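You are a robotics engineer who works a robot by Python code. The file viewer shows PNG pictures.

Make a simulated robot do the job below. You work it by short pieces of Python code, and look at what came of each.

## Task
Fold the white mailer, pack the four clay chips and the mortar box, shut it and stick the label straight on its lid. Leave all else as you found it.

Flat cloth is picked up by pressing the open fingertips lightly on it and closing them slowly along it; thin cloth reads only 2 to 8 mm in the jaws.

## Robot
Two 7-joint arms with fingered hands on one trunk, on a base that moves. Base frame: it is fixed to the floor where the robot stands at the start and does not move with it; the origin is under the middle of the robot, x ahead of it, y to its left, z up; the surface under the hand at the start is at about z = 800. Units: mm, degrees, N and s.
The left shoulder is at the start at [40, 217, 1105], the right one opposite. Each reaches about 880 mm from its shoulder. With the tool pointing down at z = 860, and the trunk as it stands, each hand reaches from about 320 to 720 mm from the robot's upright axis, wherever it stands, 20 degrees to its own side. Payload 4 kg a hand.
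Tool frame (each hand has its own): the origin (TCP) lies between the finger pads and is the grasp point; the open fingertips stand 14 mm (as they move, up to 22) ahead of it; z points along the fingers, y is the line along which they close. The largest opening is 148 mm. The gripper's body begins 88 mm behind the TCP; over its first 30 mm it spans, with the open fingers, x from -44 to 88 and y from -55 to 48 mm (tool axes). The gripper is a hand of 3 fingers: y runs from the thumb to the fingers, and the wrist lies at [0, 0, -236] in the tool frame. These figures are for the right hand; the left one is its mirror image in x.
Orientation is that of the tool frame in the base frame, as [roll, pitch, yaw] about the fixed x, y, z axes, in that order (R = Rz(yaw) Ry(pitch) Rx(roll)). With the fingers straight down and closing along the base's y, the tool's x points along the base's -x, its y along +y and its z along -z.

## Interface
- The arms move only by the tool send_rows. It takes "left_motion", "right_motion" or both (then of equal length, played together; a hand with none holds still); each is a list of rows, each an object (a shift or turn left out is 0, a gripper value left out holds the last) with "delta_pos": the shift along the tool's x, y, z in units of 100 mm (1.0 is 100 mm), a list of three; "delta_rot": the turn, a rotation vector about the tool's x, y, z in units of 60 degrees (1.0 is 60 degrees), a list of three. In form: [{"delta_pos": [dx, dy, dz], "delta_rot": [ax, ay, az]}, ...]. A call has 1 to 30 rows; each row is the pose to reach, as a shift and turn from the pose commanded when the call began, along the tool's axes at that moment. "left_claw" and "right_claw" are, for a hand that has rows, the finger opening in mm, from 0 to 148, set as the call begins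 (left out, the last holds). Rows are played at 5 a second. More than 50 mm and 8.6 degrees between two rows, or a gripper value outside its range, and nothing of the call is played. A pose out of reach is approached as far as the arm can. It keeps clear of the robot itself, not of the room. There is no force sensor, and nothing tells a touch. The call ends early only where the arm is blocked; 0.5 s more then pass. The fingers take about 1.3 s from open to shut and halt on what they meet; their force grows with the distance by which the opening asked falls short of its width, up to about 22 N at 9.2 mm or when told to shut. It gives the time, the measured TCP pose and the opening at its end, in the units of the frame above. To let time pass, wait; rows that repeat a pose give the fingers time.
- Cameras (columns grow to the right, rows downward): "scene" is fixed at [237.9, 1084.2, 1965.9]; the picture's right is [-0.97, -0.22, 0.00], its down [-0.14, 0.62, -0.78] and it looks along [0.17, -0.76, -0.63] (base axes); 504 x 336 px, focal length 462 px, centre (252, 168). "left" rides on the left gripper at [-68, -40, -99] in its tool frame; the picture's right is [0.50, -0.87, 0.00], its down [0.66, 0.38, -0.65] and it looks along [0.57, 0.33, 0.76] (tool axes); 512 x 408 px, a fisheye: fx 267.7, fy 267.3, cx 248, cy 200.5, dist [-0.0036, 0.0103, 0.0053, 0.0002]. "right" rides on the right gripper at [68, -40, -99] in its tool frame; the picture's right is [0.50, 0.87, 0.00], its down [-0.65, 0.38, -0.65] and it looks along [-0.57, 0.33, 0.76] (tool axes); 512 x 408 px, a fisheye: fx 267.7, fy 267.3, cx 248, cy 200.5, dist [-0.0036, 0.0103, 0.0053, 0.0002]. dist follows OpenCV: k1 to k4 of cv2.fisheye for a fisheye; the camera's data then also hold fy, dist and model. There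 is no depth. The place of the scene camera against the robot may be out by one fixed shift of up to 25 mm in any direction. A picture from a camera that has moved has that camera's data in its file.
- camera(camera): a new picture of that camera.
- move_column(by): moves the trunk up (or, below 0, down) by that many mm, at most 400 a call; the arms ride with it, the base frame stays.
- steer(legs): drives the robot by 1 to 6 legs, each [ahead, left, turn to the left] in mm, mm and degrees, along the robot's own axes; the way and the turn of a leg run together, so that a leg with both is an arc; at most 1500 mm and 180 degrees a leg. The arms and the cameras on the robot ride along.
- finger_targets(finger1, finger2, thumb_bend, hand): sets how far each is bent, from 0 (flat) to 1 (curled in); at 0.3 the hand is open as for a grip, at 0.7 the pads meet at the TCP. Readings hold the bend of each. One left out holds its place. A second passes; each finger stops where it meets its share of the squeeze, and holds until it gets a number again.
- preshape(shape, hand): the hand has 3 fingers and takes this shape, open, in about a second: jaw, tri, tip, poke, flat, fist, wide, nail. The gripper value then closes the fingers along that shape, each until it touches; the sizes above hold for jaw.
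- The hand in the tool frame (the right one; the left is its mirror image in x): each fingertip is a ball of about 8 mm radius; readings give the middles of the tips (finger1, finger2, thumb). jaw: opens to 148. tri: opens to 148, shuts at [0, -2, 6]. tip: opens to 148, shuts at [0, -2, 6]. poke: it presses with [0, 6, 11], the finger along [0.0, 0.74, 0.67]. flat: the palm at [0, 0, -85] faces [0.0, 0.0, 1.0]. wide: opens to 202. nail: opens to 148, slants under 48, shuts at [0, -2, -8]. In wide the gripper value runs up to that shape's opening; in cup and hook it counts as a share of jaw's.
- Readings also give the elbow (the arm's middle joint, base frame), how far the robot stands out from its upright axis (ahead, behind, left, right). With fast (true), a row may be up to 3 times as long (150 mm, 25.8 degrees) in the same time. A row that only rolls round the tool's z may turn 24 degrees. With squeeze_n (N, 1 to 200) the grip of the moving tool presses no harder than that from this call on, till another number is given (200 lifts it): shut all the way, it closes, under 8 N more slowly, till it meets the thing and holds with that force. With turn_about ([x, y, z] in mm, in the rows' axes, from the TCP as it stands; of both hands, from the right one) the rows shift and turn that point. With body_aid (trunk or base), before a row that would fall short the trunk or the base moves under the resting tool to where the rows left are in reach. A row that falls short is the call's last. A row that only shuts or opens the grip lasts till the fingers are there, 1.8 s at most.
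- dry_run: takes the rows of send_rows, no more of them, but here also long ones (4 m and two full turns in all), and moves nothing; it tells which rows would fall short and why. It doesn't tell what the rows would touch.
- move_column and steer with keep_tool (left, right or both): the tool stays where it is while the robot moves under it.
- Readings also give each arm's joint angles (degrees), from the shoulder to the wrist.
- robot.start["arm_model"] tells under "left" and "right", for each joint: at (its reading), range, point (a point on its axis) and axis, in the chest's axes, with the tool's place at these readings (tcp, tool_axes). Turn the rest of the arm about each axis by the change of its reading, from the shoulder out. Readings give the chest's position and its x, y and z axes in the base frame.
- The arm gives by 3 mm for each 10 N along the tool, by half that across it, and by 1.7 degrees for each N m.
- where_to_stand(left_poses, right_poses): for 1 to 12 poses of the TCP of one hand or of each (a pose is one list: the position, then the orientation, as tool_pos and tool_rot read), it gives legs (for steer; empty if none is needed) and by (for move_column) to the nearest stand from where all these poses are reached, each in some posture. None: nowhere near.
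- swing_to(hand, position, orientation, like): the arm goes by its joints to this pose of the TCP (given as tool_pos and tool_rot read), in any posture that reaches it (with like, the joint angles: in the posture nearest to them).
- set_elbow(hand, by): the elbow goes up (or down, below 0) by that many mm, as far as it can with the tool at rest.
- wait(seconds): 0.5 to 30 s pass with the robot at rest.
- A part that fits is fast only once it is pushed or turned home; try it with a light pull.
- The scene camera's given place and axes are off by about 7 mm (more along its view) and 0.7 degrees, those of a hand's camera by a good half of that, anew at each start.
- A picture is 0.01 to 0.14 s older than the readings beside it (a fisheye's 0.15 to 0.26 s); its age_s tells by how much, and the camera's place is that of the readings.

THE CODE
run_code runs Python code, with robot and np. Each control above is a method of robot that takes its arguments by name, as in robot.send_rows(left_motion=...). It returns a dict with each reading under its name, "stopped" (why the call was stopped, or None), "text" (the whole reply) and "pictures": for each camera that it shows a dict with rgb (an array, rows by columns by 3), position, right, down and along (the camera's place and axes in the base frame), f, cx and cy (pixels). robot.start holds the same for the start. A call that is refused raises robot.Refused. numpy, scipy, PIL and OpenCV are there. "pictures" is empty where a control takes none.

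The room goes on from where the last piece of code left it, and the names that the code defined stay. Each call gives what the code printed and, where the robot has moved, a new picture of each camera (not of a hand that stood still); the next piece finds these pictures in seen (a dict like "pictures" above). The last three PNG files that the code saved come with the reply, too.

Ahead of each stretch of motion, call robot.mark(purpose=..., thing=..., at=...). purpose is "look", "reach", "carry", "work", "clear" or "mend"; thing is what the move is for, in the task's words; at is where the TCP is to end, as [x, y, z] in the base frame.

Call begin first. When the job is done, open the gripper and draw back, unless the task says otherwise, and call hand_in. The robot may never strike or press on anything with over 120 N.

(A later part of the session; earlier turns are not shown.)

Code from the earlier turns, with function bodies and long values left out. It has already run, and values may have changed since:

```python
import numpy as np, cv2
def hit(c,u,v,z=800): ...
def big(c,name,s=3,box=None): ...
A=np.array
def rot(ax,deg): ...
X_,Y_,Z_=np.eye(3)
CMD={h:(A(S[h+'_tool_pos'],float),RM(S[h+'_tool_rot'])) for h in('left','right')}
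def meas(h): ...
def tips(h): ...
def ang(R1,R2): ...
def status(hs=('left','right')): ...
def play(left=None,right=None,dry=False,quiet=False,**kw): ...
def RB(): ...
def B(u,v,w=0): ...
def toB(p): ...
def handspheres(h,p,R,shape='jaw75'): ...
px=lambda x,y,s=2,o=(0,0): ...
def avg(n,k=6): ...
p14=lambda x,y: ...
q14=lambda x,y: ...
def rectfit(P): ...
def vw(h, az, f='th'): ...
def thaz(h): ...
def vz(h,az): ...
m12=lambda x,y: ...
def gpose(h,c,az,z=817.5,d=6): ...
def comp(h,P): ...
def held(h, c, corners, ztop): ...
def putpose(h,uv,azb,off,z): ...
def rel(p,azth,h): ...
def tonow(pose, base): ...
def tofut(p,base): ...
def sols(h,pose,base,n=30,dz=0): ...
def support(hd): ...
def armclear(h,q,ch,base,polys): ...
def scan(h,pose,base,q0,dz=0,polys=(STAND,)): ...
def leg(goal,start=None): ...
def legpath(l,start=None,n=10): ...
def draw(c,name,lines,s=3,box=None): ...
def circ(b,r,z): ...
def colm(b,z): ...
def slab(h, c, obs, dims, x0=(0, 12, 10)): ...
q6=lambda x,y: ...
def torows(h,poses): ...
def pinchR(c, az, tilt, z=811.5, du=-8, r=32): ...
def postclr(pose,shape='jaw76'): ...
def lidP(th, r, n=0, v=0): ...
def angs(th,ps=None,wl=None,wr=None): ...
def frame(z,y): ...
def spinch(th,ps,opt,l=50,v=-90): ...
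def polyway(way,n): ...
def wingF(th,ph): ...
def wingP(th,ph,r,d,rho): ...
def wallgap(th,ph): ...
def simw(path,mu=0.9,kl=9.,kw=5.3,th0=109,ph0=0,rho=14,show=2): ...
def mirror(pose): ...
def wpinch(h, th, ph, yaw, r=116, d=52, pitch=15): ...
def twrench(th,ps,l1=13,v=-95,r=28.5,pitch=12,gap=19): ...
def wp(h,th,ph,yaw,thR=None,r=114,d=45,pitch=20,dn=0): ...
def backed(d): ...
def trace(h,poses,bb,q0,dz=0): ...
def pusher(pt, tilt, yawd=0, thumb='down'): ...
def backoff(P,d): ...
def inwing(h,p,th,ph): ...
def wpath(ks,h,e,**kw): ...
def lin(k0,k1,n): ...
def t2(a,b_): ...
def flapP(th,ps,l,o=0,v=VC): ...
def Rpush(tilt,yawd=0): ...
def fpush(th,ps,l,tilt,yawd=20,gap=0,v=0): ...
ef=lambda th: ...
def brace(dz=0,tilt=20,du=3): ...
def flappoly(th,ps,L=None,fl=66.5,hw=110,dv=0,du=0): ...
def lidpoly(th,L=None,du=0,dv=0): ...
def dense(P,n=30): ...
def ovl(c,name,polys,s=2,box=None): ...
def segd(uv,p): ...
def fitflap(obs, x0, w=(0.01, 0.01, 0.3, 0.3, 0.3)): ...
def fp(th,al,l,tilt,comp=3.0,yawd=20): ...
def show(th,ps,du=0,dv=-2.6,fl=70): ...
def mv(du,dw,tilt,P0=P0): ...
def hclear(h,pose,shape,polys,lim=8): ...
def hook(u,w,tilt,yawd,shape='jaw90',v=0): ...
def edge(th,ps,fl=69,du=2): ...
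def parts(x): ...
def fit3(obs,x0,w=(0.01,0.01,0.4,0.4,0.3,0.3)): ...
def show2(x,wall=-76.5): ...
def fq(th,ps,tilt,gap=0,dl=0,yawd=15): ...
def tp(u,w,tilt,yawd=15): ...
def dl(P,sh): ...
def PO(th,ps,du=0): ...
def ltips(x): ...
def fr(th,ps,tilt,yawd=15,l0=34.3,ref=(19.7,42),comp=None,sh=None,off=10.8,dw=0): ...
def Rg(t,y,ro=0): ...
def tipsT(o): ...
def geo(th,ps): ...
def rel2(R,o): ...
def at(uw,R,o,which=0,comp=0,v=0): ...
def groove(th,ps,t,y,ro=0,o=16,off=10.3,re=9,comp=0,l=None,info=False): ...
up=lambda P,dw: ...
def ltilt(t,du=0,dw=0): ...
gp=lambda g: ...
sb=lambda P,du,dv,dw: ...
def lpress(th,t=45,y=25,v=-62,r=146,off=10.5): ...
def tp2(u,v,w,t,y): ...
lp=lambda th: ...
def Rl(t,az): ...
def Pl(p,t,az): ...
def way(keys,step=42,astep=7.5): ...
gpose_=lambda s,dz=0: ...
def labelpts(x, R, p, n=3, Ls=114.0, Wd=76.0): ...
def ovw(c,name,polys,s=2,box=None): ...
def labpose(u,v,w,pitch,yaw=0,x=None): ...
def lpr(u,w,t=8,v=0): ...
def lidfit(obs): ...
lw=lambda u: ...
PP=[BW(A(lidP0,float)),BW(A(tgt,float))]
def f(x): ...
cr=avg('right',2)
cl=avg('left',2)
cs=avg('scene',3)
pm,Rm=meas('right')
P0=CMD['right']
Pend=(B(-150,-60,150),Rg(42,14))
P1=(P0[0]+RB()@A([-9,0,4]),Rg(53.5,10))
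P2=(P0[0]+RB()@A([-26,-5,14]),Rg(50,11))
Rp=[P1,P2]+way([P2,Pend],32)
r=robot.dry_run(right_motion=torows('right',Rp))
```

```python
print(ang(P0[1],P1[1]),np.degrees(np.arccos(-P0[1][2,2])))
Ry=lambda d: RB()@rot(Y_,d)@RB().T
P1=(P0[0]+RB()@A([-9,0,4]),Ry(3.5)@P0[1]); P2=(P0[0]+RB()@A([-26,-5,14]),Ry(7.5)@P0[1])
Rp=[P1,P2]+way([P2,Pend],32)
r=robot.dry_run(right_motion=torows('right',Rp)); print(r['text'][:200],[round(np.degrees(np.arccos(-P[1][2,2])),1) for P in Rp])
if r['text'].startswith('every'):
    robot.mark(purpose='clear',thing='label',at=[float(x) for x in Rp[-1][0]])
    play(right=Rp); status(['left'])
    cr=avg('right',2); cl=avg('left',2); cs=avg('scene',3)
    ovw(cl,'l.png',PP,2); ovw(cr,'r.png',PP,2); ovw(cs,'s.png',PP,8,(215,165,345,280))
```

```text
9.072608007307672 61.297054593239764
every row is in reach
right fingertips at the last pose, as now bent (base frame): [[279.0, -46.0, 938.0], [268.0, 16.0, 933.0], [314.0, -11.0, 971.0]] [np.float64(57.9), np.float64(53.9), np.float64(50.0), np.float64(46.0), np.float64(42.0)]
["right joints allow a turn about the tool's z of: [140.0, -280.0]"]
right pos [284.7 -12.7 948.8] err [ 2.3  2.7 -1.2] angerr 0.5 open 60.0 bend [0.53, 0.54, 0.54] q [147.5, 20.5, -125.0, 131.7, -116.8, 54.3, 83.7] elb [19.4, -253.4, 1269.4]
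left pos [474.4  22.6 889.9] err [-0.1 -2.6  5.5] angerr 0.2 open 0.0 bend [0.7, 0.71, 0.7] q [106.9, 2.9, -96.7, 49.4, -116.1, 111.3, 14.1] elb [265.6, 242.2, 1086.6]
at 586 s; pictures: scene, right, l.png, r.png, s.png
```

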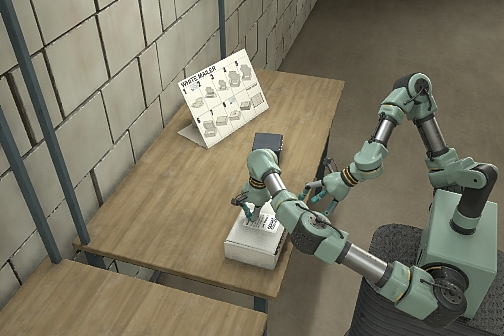

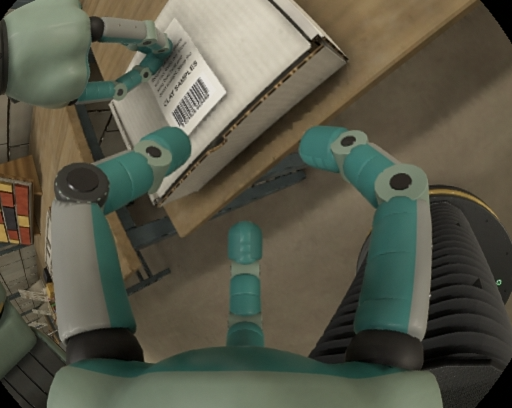

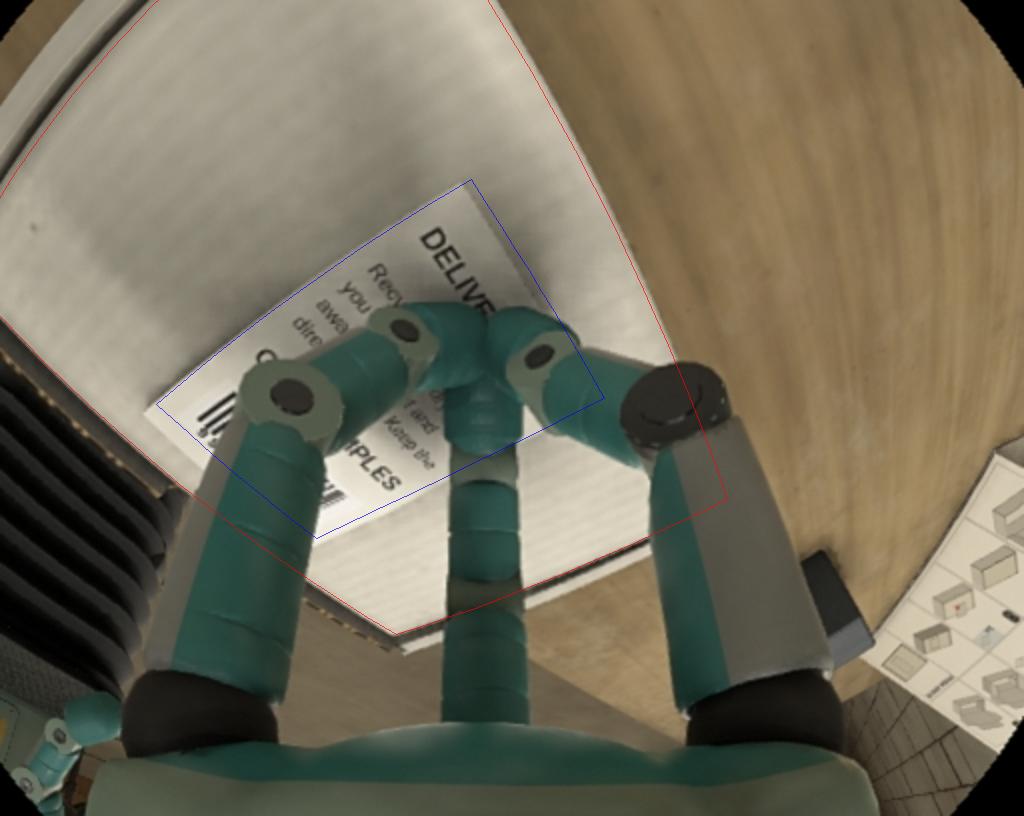

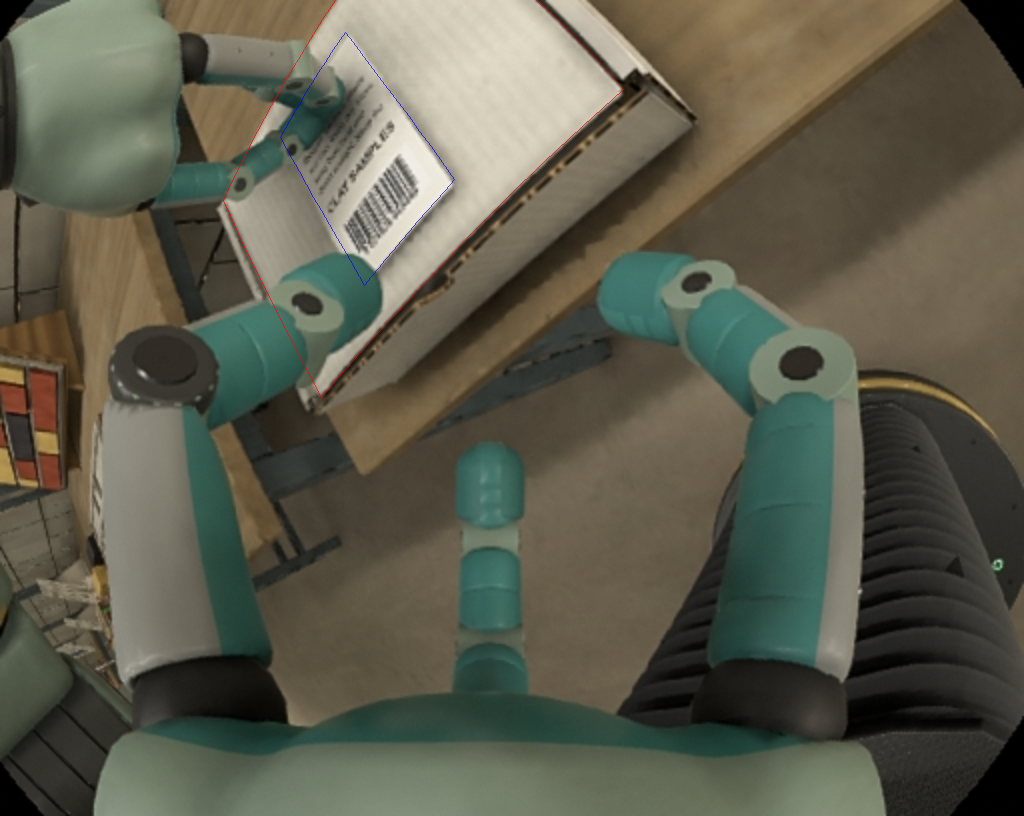

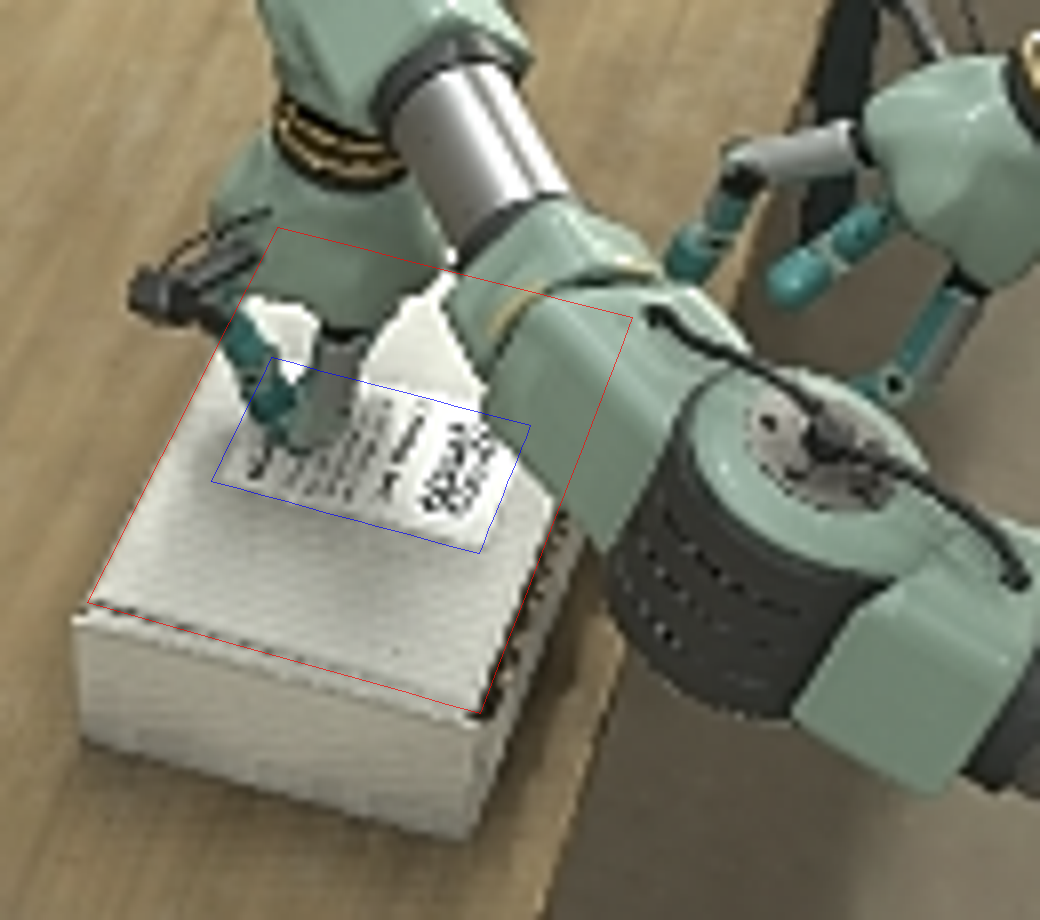

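```python
eL=A([0.3,-1.5,0.])
Lp=[lpr(36,91),lpr(18,95),lpr(1,90),lpr(0,81),lpr(0,77),lpr(0,77),lpr(0,77),lpr(-2,89),lpr(-20,94),lpr(-37,89),lpr(-38,80),lpr(-38,75.5),lpr(-38,75.5),lpr(-38,75.5)]
oth=handspheres('right',*meas('right'),'jaw60')
print(min(min(round(np.linalg.norm(c-c2)-r-r2) for m,c,r in handspheres('left',*P,'jaw0') for m2,c2,r2 in oth) for P in Lp))
r=robot.dry_run(left_motion=torows('left',Lp)); print(r['text'][:200])
if r['text'].startswith('every'):
    robot.mark(purpose='work',thing='label',at=[float(x) for x in Lp[-1][0]])
    play(left=Lp); print(np.round([toB(t) for t in tips('left')],1))
    cr=avg('right',2); cl=avg('left',2); cs=avg('scene',3)
    ovw(cl,'l.png',PP,2); ovw(cr,'r.png',PP,4,(80,0,370,230)); ovw(cs,'s.png',PP,8,(215,165,345,280))
```

```text
23
every row is in reach
left fingertips at the last pose, as now bent (base frame): [[398.0, 40.0, 874.0], [396.0, 30.0, 874.0], [407.0, 32.0, 876.0]]
["left joints allow a turn about the tool's z of: [210.0, -160.0]"]
left pos [398.8  33.6 886.7] err [-0.1 -0.5  5.3] angerr 0.3 open 0.0 bend [0.71, 0.71, 0.7] q [107.2, 12.3, -91.7, 77.7, -118.8, 112.8, 32.7] elb [269.5, 299.8, 1088.4]
[[-40.6   7.5  80.9]
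 [-41.6  -3.6  79.9]
 [-32.5   1.   80.6]]
at 589 s; pictures: scene, left, l.png, r.png, s.png
```

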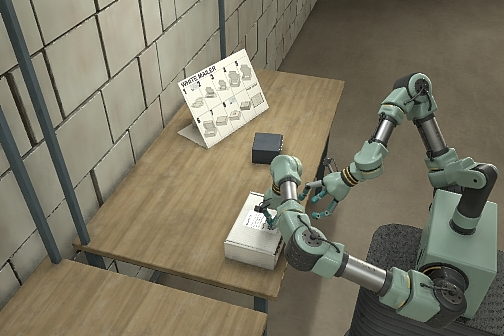

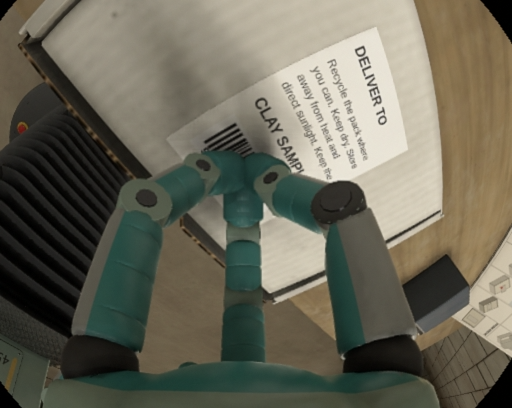

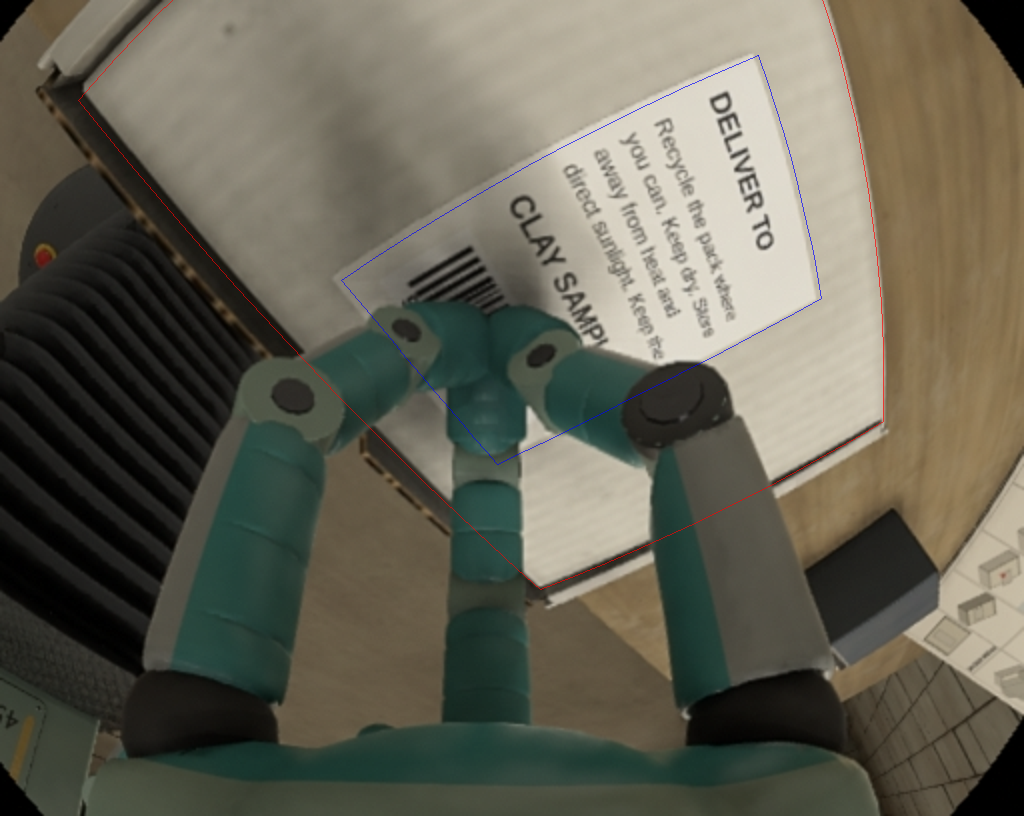

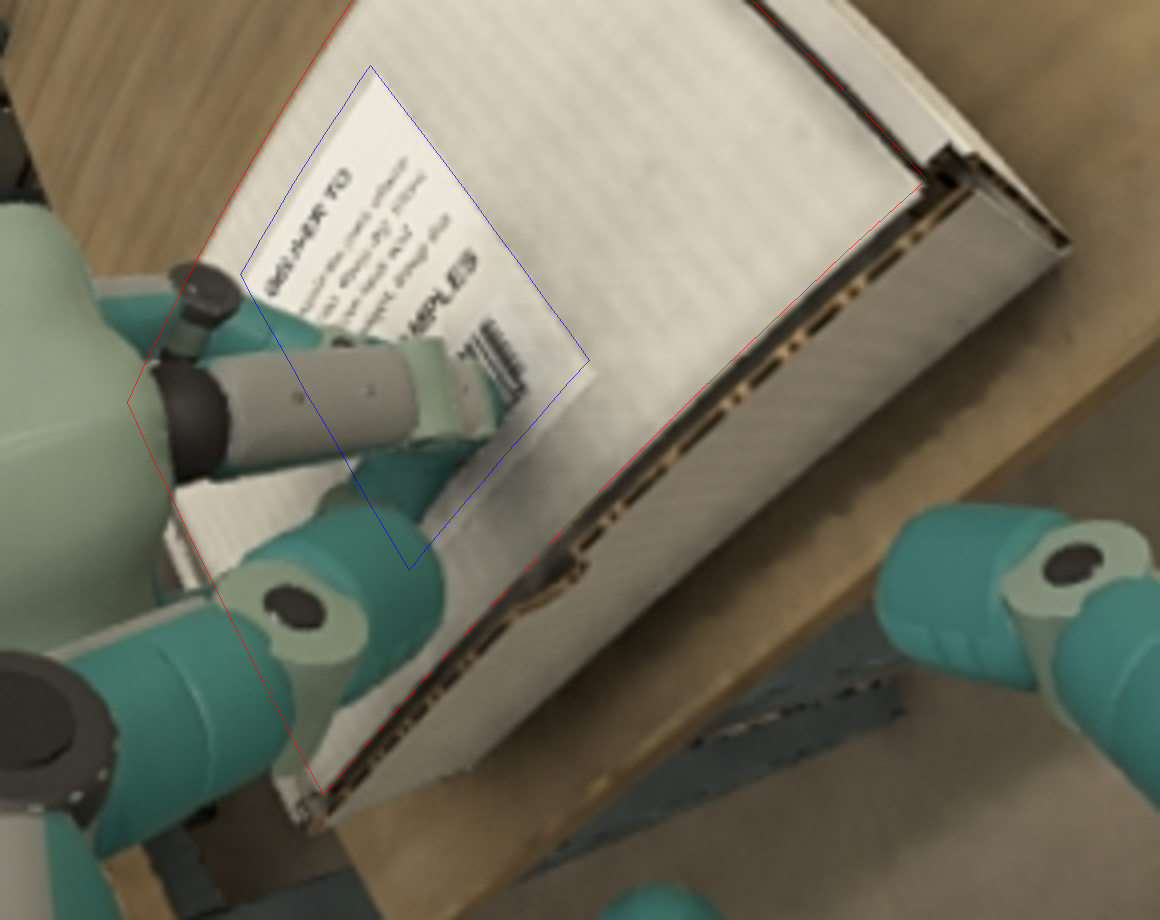

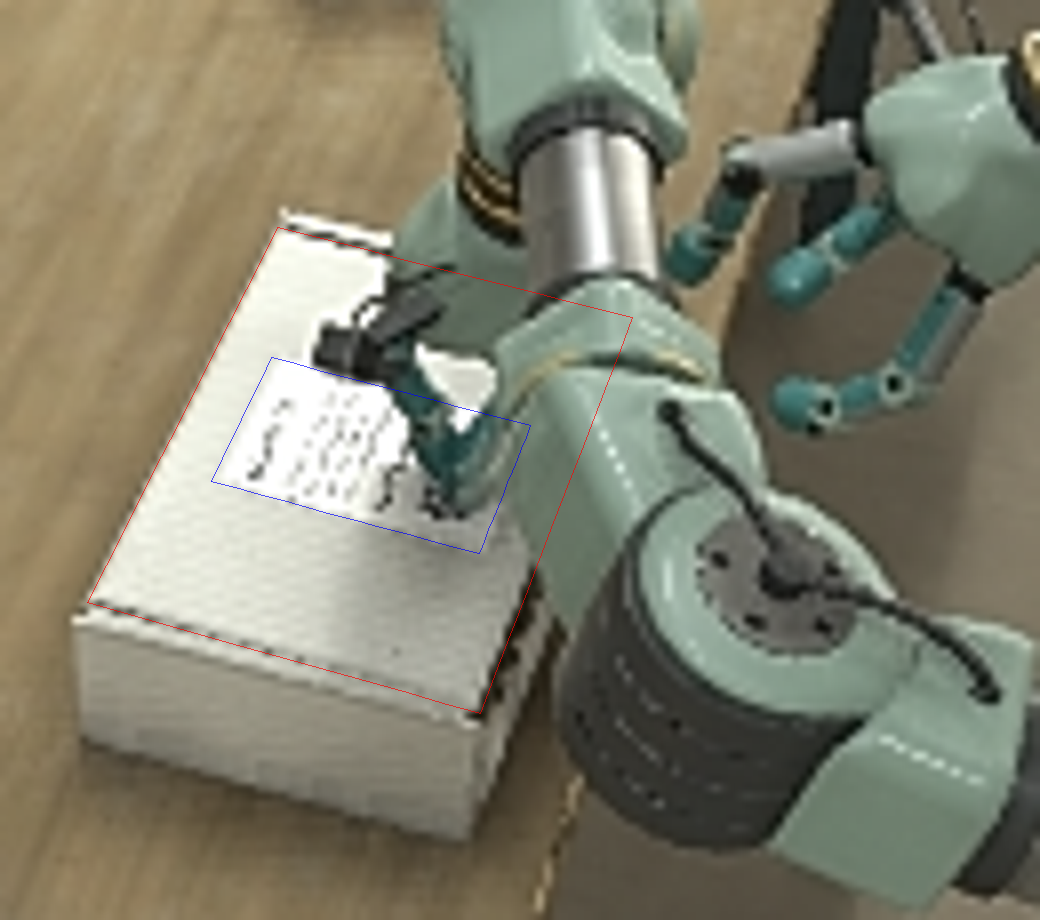

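```python
def labcorners(c,pts):
    out=[]
    for p in pts:
        q=toB(hit(c,*px(*p),872)); q=toB(hit(c,*px(*p),800+lw(q[0])+.5)); out.append(q)
    return np.round(out,1)
print(labcorners(cl,[(754,53),(820,300),(333,274)]),labcorners(cl,[(84,92),(540,588),(882,421)]))
Lp=[lpr(-38,78.8),lpr(-33,79),lpr(-27,79.2),lpr(-21,79.4)]
robot.mark(purpose='work',thing='label',at=[float(x) for x in Lp[-1][0]])
play(left=Lp); print(np.round([toB(t) for t in tips('left')],1))
cr=avg('right',2); cl=avg('left',2); cs=avg('scene',3)
ovw(cl,'l.png',PP,2); ovw(cr,'r.png',PP,4,(80,0,370,230)); ovw(cs,'s.png',PP,8,(215,165,345,280))
```

```text
[[ 58.   39.   73.7]
 [ 58.3 -38.   73.7]
 [-55.6  40.6  69.9]] [[ -75.6  116.2   69.2]
 [ -77.6 -113.3   69.2]
 [  81.7 -113.9   74.5]]
["left joints allow a turn about the tool's z of: [200.0, -160.0]"]
left pos [414.1  31.9 888.4] err [-1.7 -0.5  3.1] angerr 0.4 open 0.0 bend [0.7, 0.71, 0.7] q [107.3, 10.8, -92.7, 72.4, -118.0, 112.8, 28.8] elb [269.7, 292.2, 1089.1]
[[-26.2   7.7  82.6]
 [-26.6  -3.4  81.5]
 [-16.8   1.   83.2]]
at 590 s; pictures: scene, left, l.png, r.png, s.png
```

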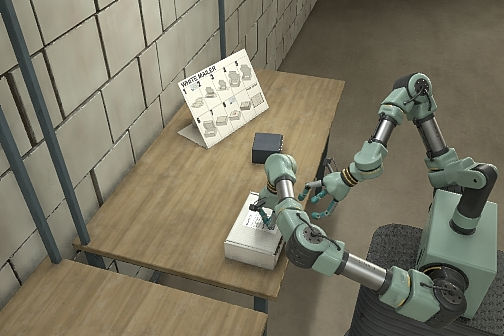

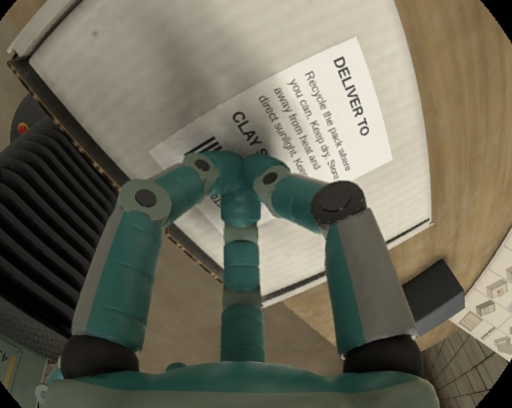

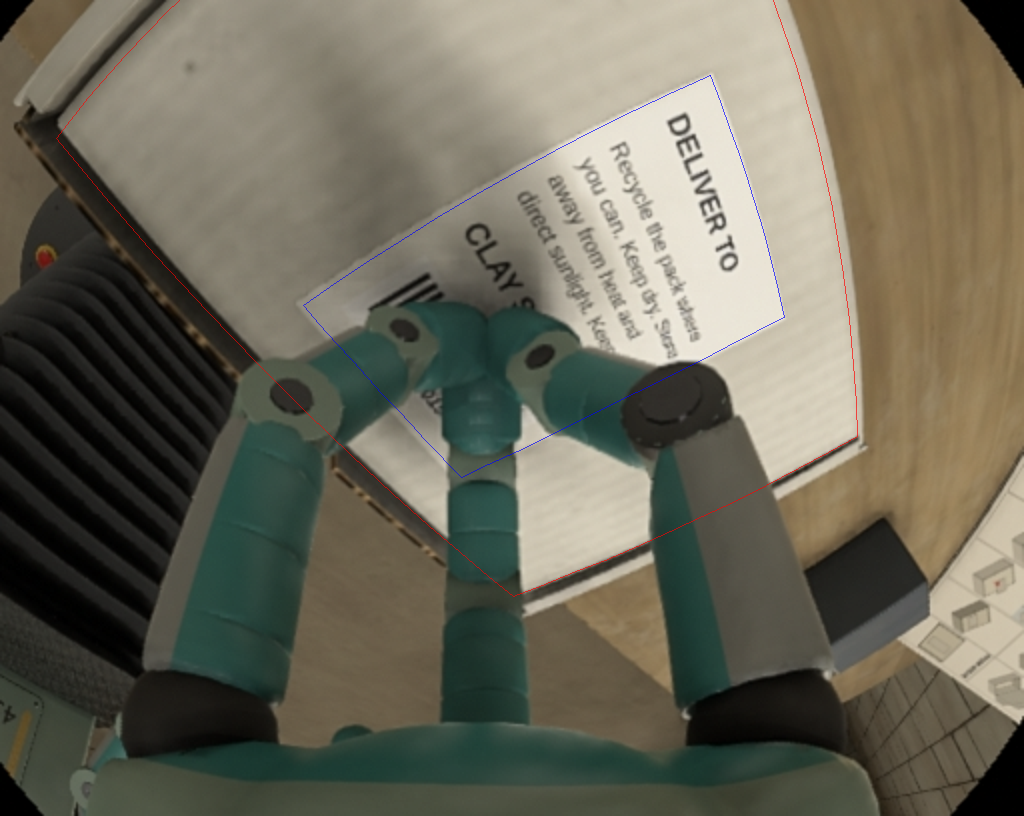

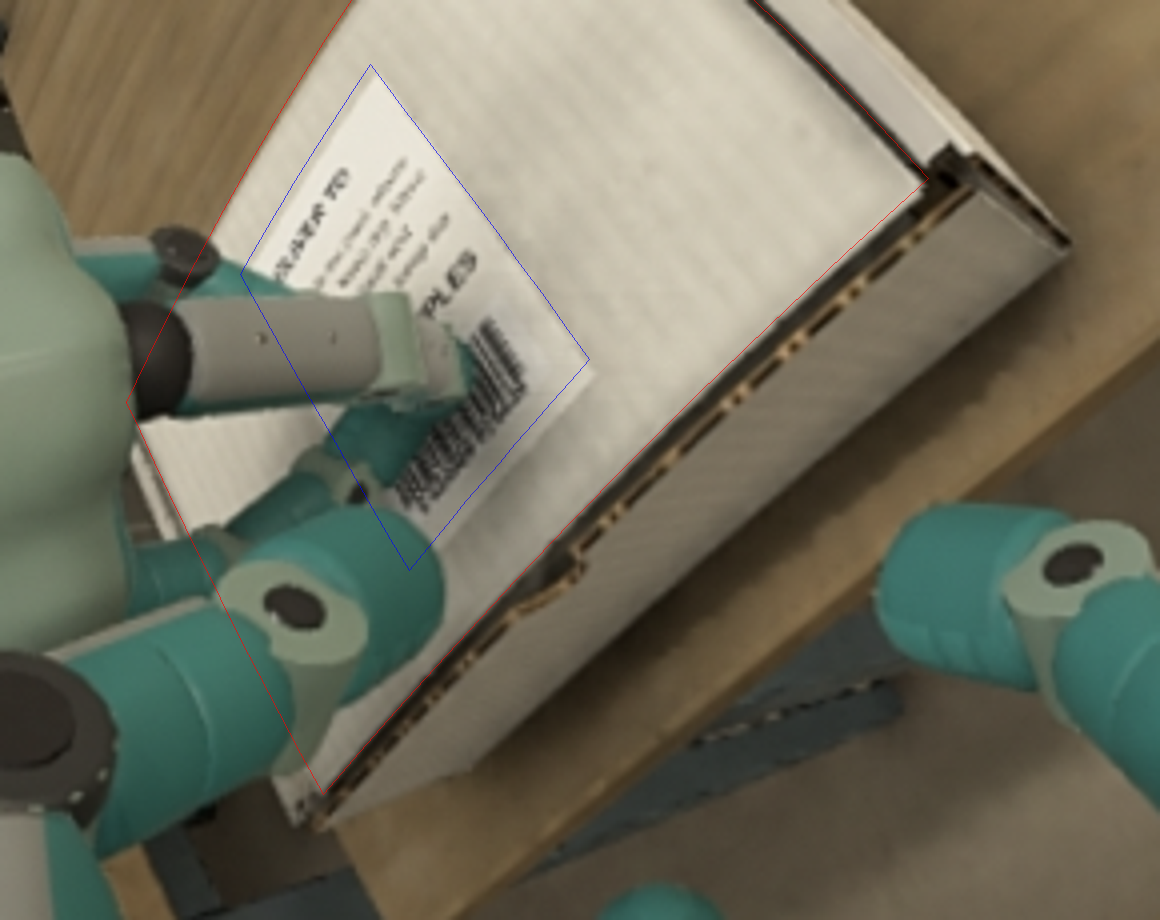

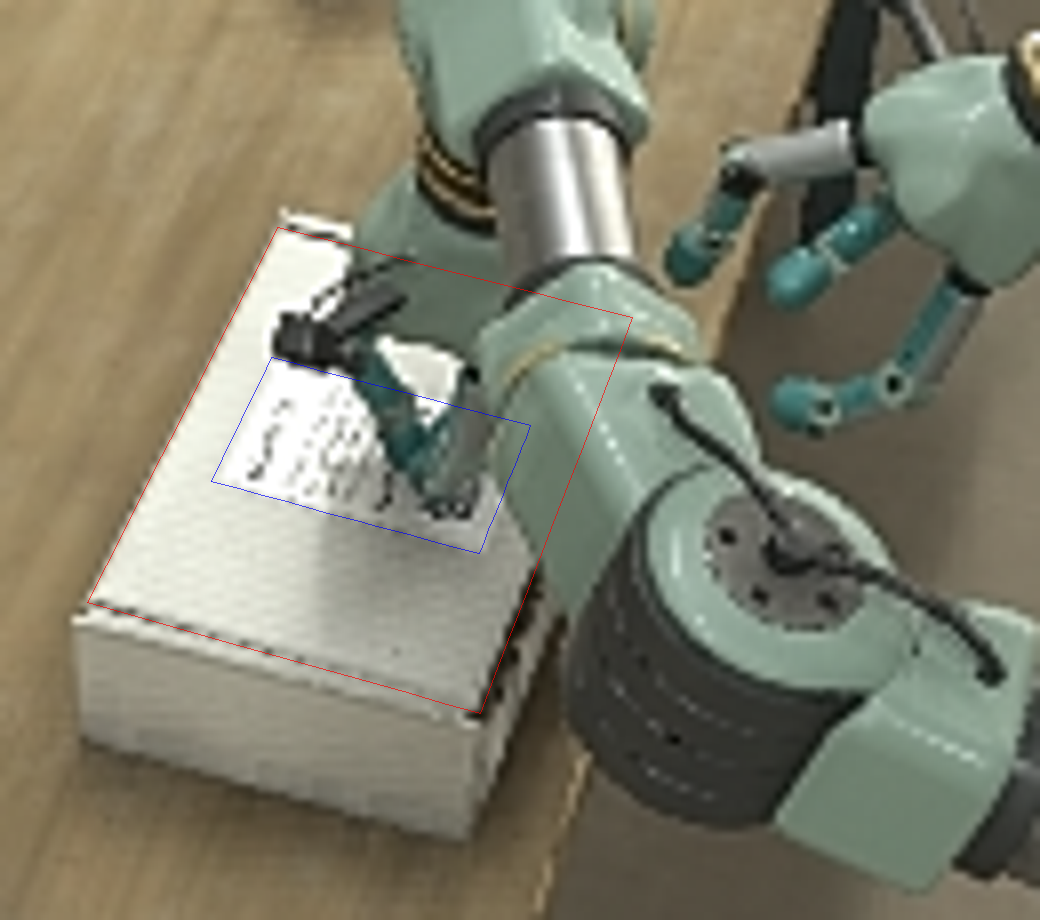

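```python
Lp=[lpr(u,lw(u)+8.6) for u in (-10,2,14,26,38,47)]+[lpr(50,92),lpr(50,112,10,12)]
r=robot.dry_run(left_motion=torows('left',Lp)); print(r['text'][:100])
robot.mark(purpose='work',thing='label',at=[float(x) for x in Lp[-3][0]])
play(left=Lp)
cr=avg('right',3); cl=avg('left',3); cs=avg('scene',3)
big(cl,'l.png',2); big(cr,'r.png',5,(100,0,340,220)); ovw(cs,'s.png',PP,8,(215,165,345,280))
```

```text
every row is in reach
left fingertips at the last pose, as now bent (base frame): [[487.0, 43.0, 912
["left joints allow a turn about the tool's z of: [180.0, -180.0]"]
left pos [486.9  36.2 917.3] err [-0.5 -0.7 -0.6] angerr 0.4 open 0.0 bend [0.7, 0.71, 0.7] q [109.3, 3.3, -97.2, 46.7, -116.2, 112.7, 10.2] elb [259.1, 245.9, 1100.6]
at 592 s; pictures: scene, left, l.png, r.png, s.png
```

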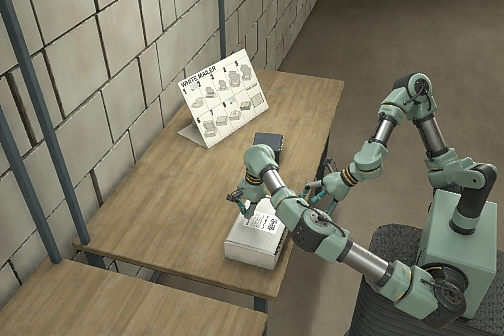

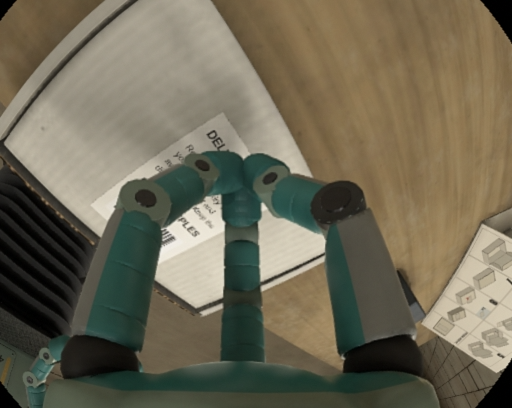

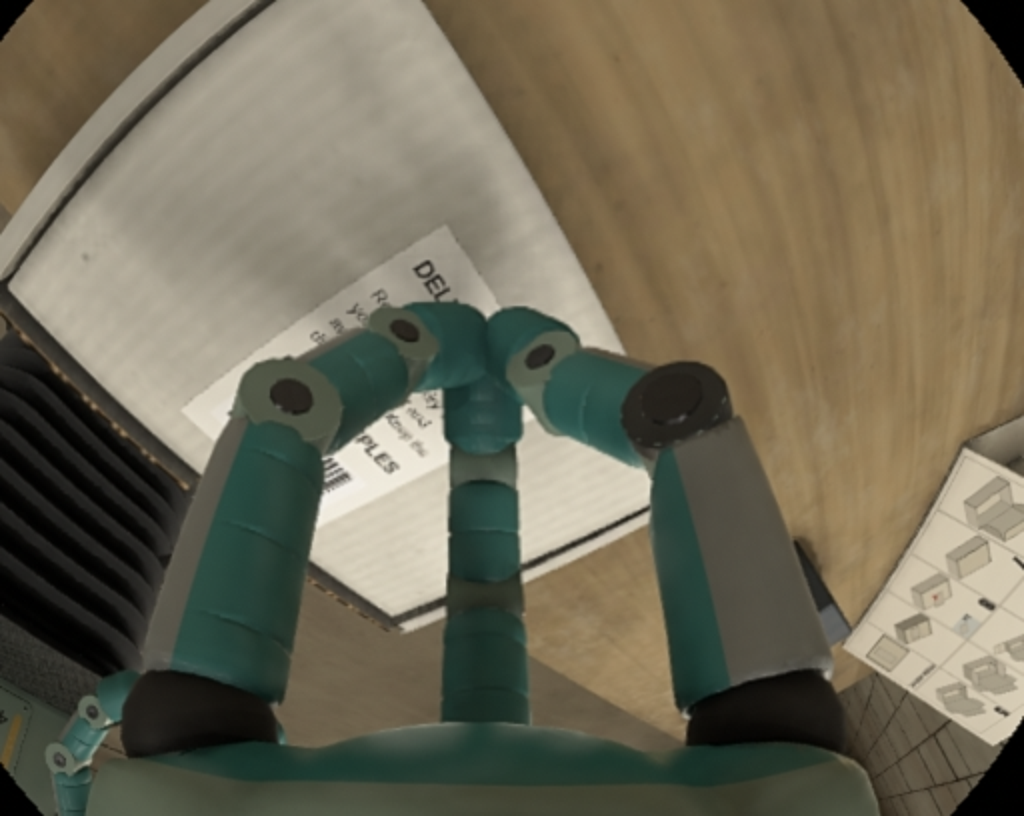

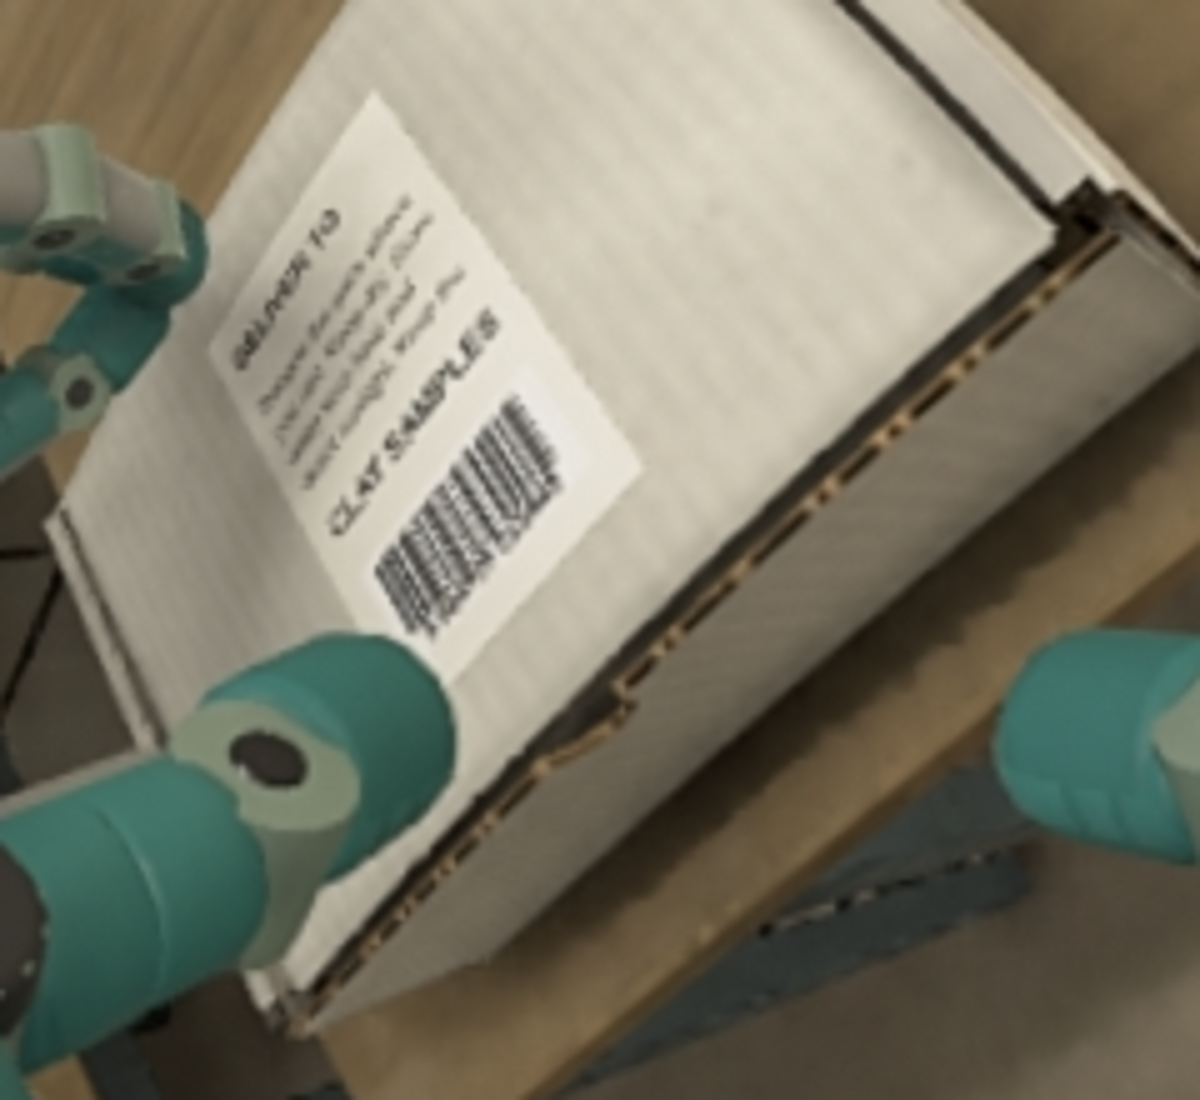

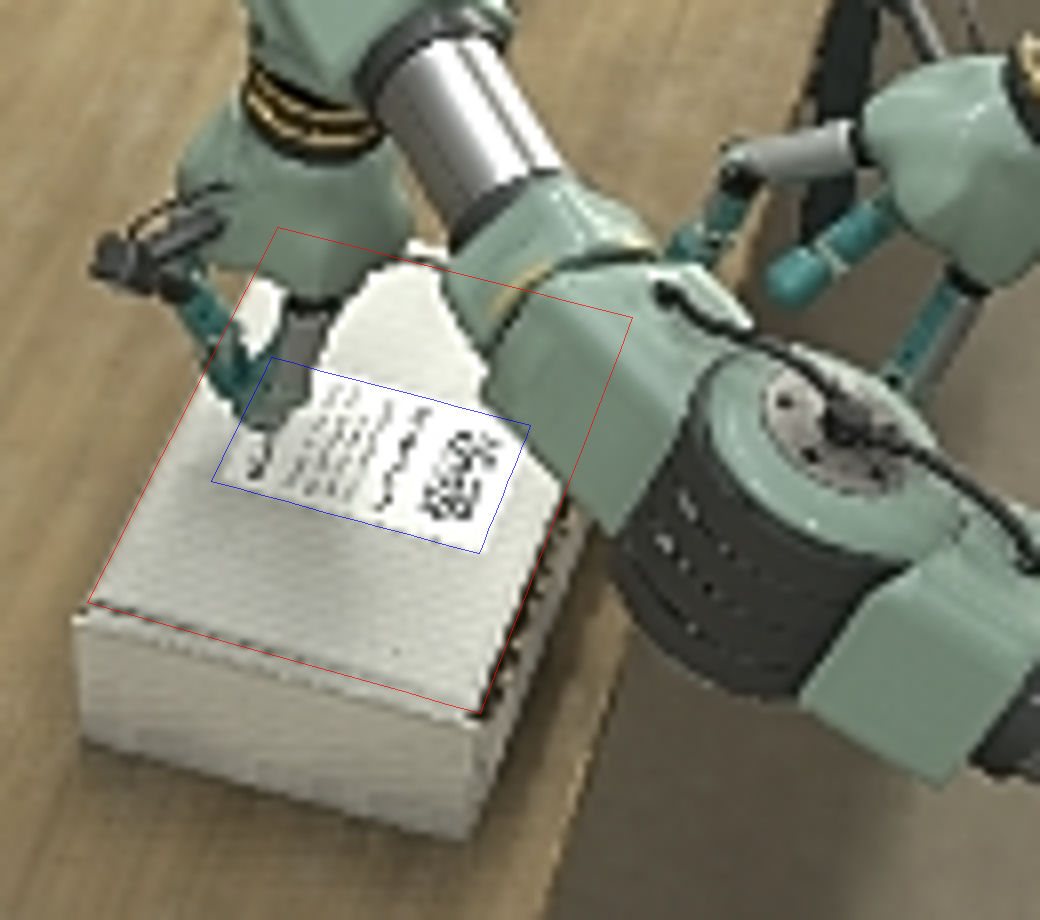

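```python
Lc=CMD['left']; Rc=CMD['right']
Lp=way([Lc,(A([470,80,965.]),Rpush(16)),(A([420,190,1000.]),Rpush(22,-6)),(A([360,270,1010.]),Rpush(26,-10))],40)
Rp=way([Rc,(A([275,-110,985.]),Rg(38,10)),(A([280,-210,1000.]),Rg(34,4))],30)
r=robot.dry_run(left_motion=torows('left',Lp+[Lp[-1]]*max(0,len(Rp)-len(Lp))),right_motion=torows('right',Rp+[Rp[-1]]*max(0,len(Lp)-len(Rp)))); print(len(Lp),len(Rp),r['text'][:300])
if r['text'].startswith('every'):
    robot.mark(purpose='clear',thing='mailer',at=[float(x) for x in Lp[-1][0]])
    play(left=Lp,right=Rp,left_claw=100,right_claw=100)
    cr=avg('right',3); cl=avg('left',3); cs=avg('scene',6)
    big(cl,'l.png',2); big(cr,'r.png',2); big(cs,'s.png',6,(165,40,365,290))
```

```text
9 8 every row is in reach
left fingertips at the last pose, as now bent (base frame): [[363.0, 276.0, 1004.0], [359.0, 265.0, 1002.0], [369.0, 267.0, 1007.0]]
right fingertips at the last pose, as now bent (base frame): [[264.0, -242.0, 984.0], [268.0, -176.0, 984.0], [314.0, -211.0, 1016.0]]
["left joints allow a turn about the tool's z of: [190.0, -180.0]", "right joints allow a turn about the tool's z of: [140.0, -200.0]"]
left pos [ 360.2  265.5 1012.2] err [ 0.2 -4.5  2.2] angerr 0.1 open 98.6 bend [0.43, 0.43, 0.44] q [126.3, 51.3, -90.5, 111.5, -117.2, 113.2, 18.1] elb [165.4, 540.0, 1129.6]
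right pos [ 280.5 -208.7  998. ] err [ 0.5  1.3 -2. ] angerr 0.4 open 98.6 bend [0.43, 0.43, 0.44] q [147.9, 49.6, -122.4, 119.7, -103.0, 79.2, 34.4] elb [-58.4, -394.4, 1191.1]
at 595 s; pictures: scene, right, left, l.png, r.png, s.png
```

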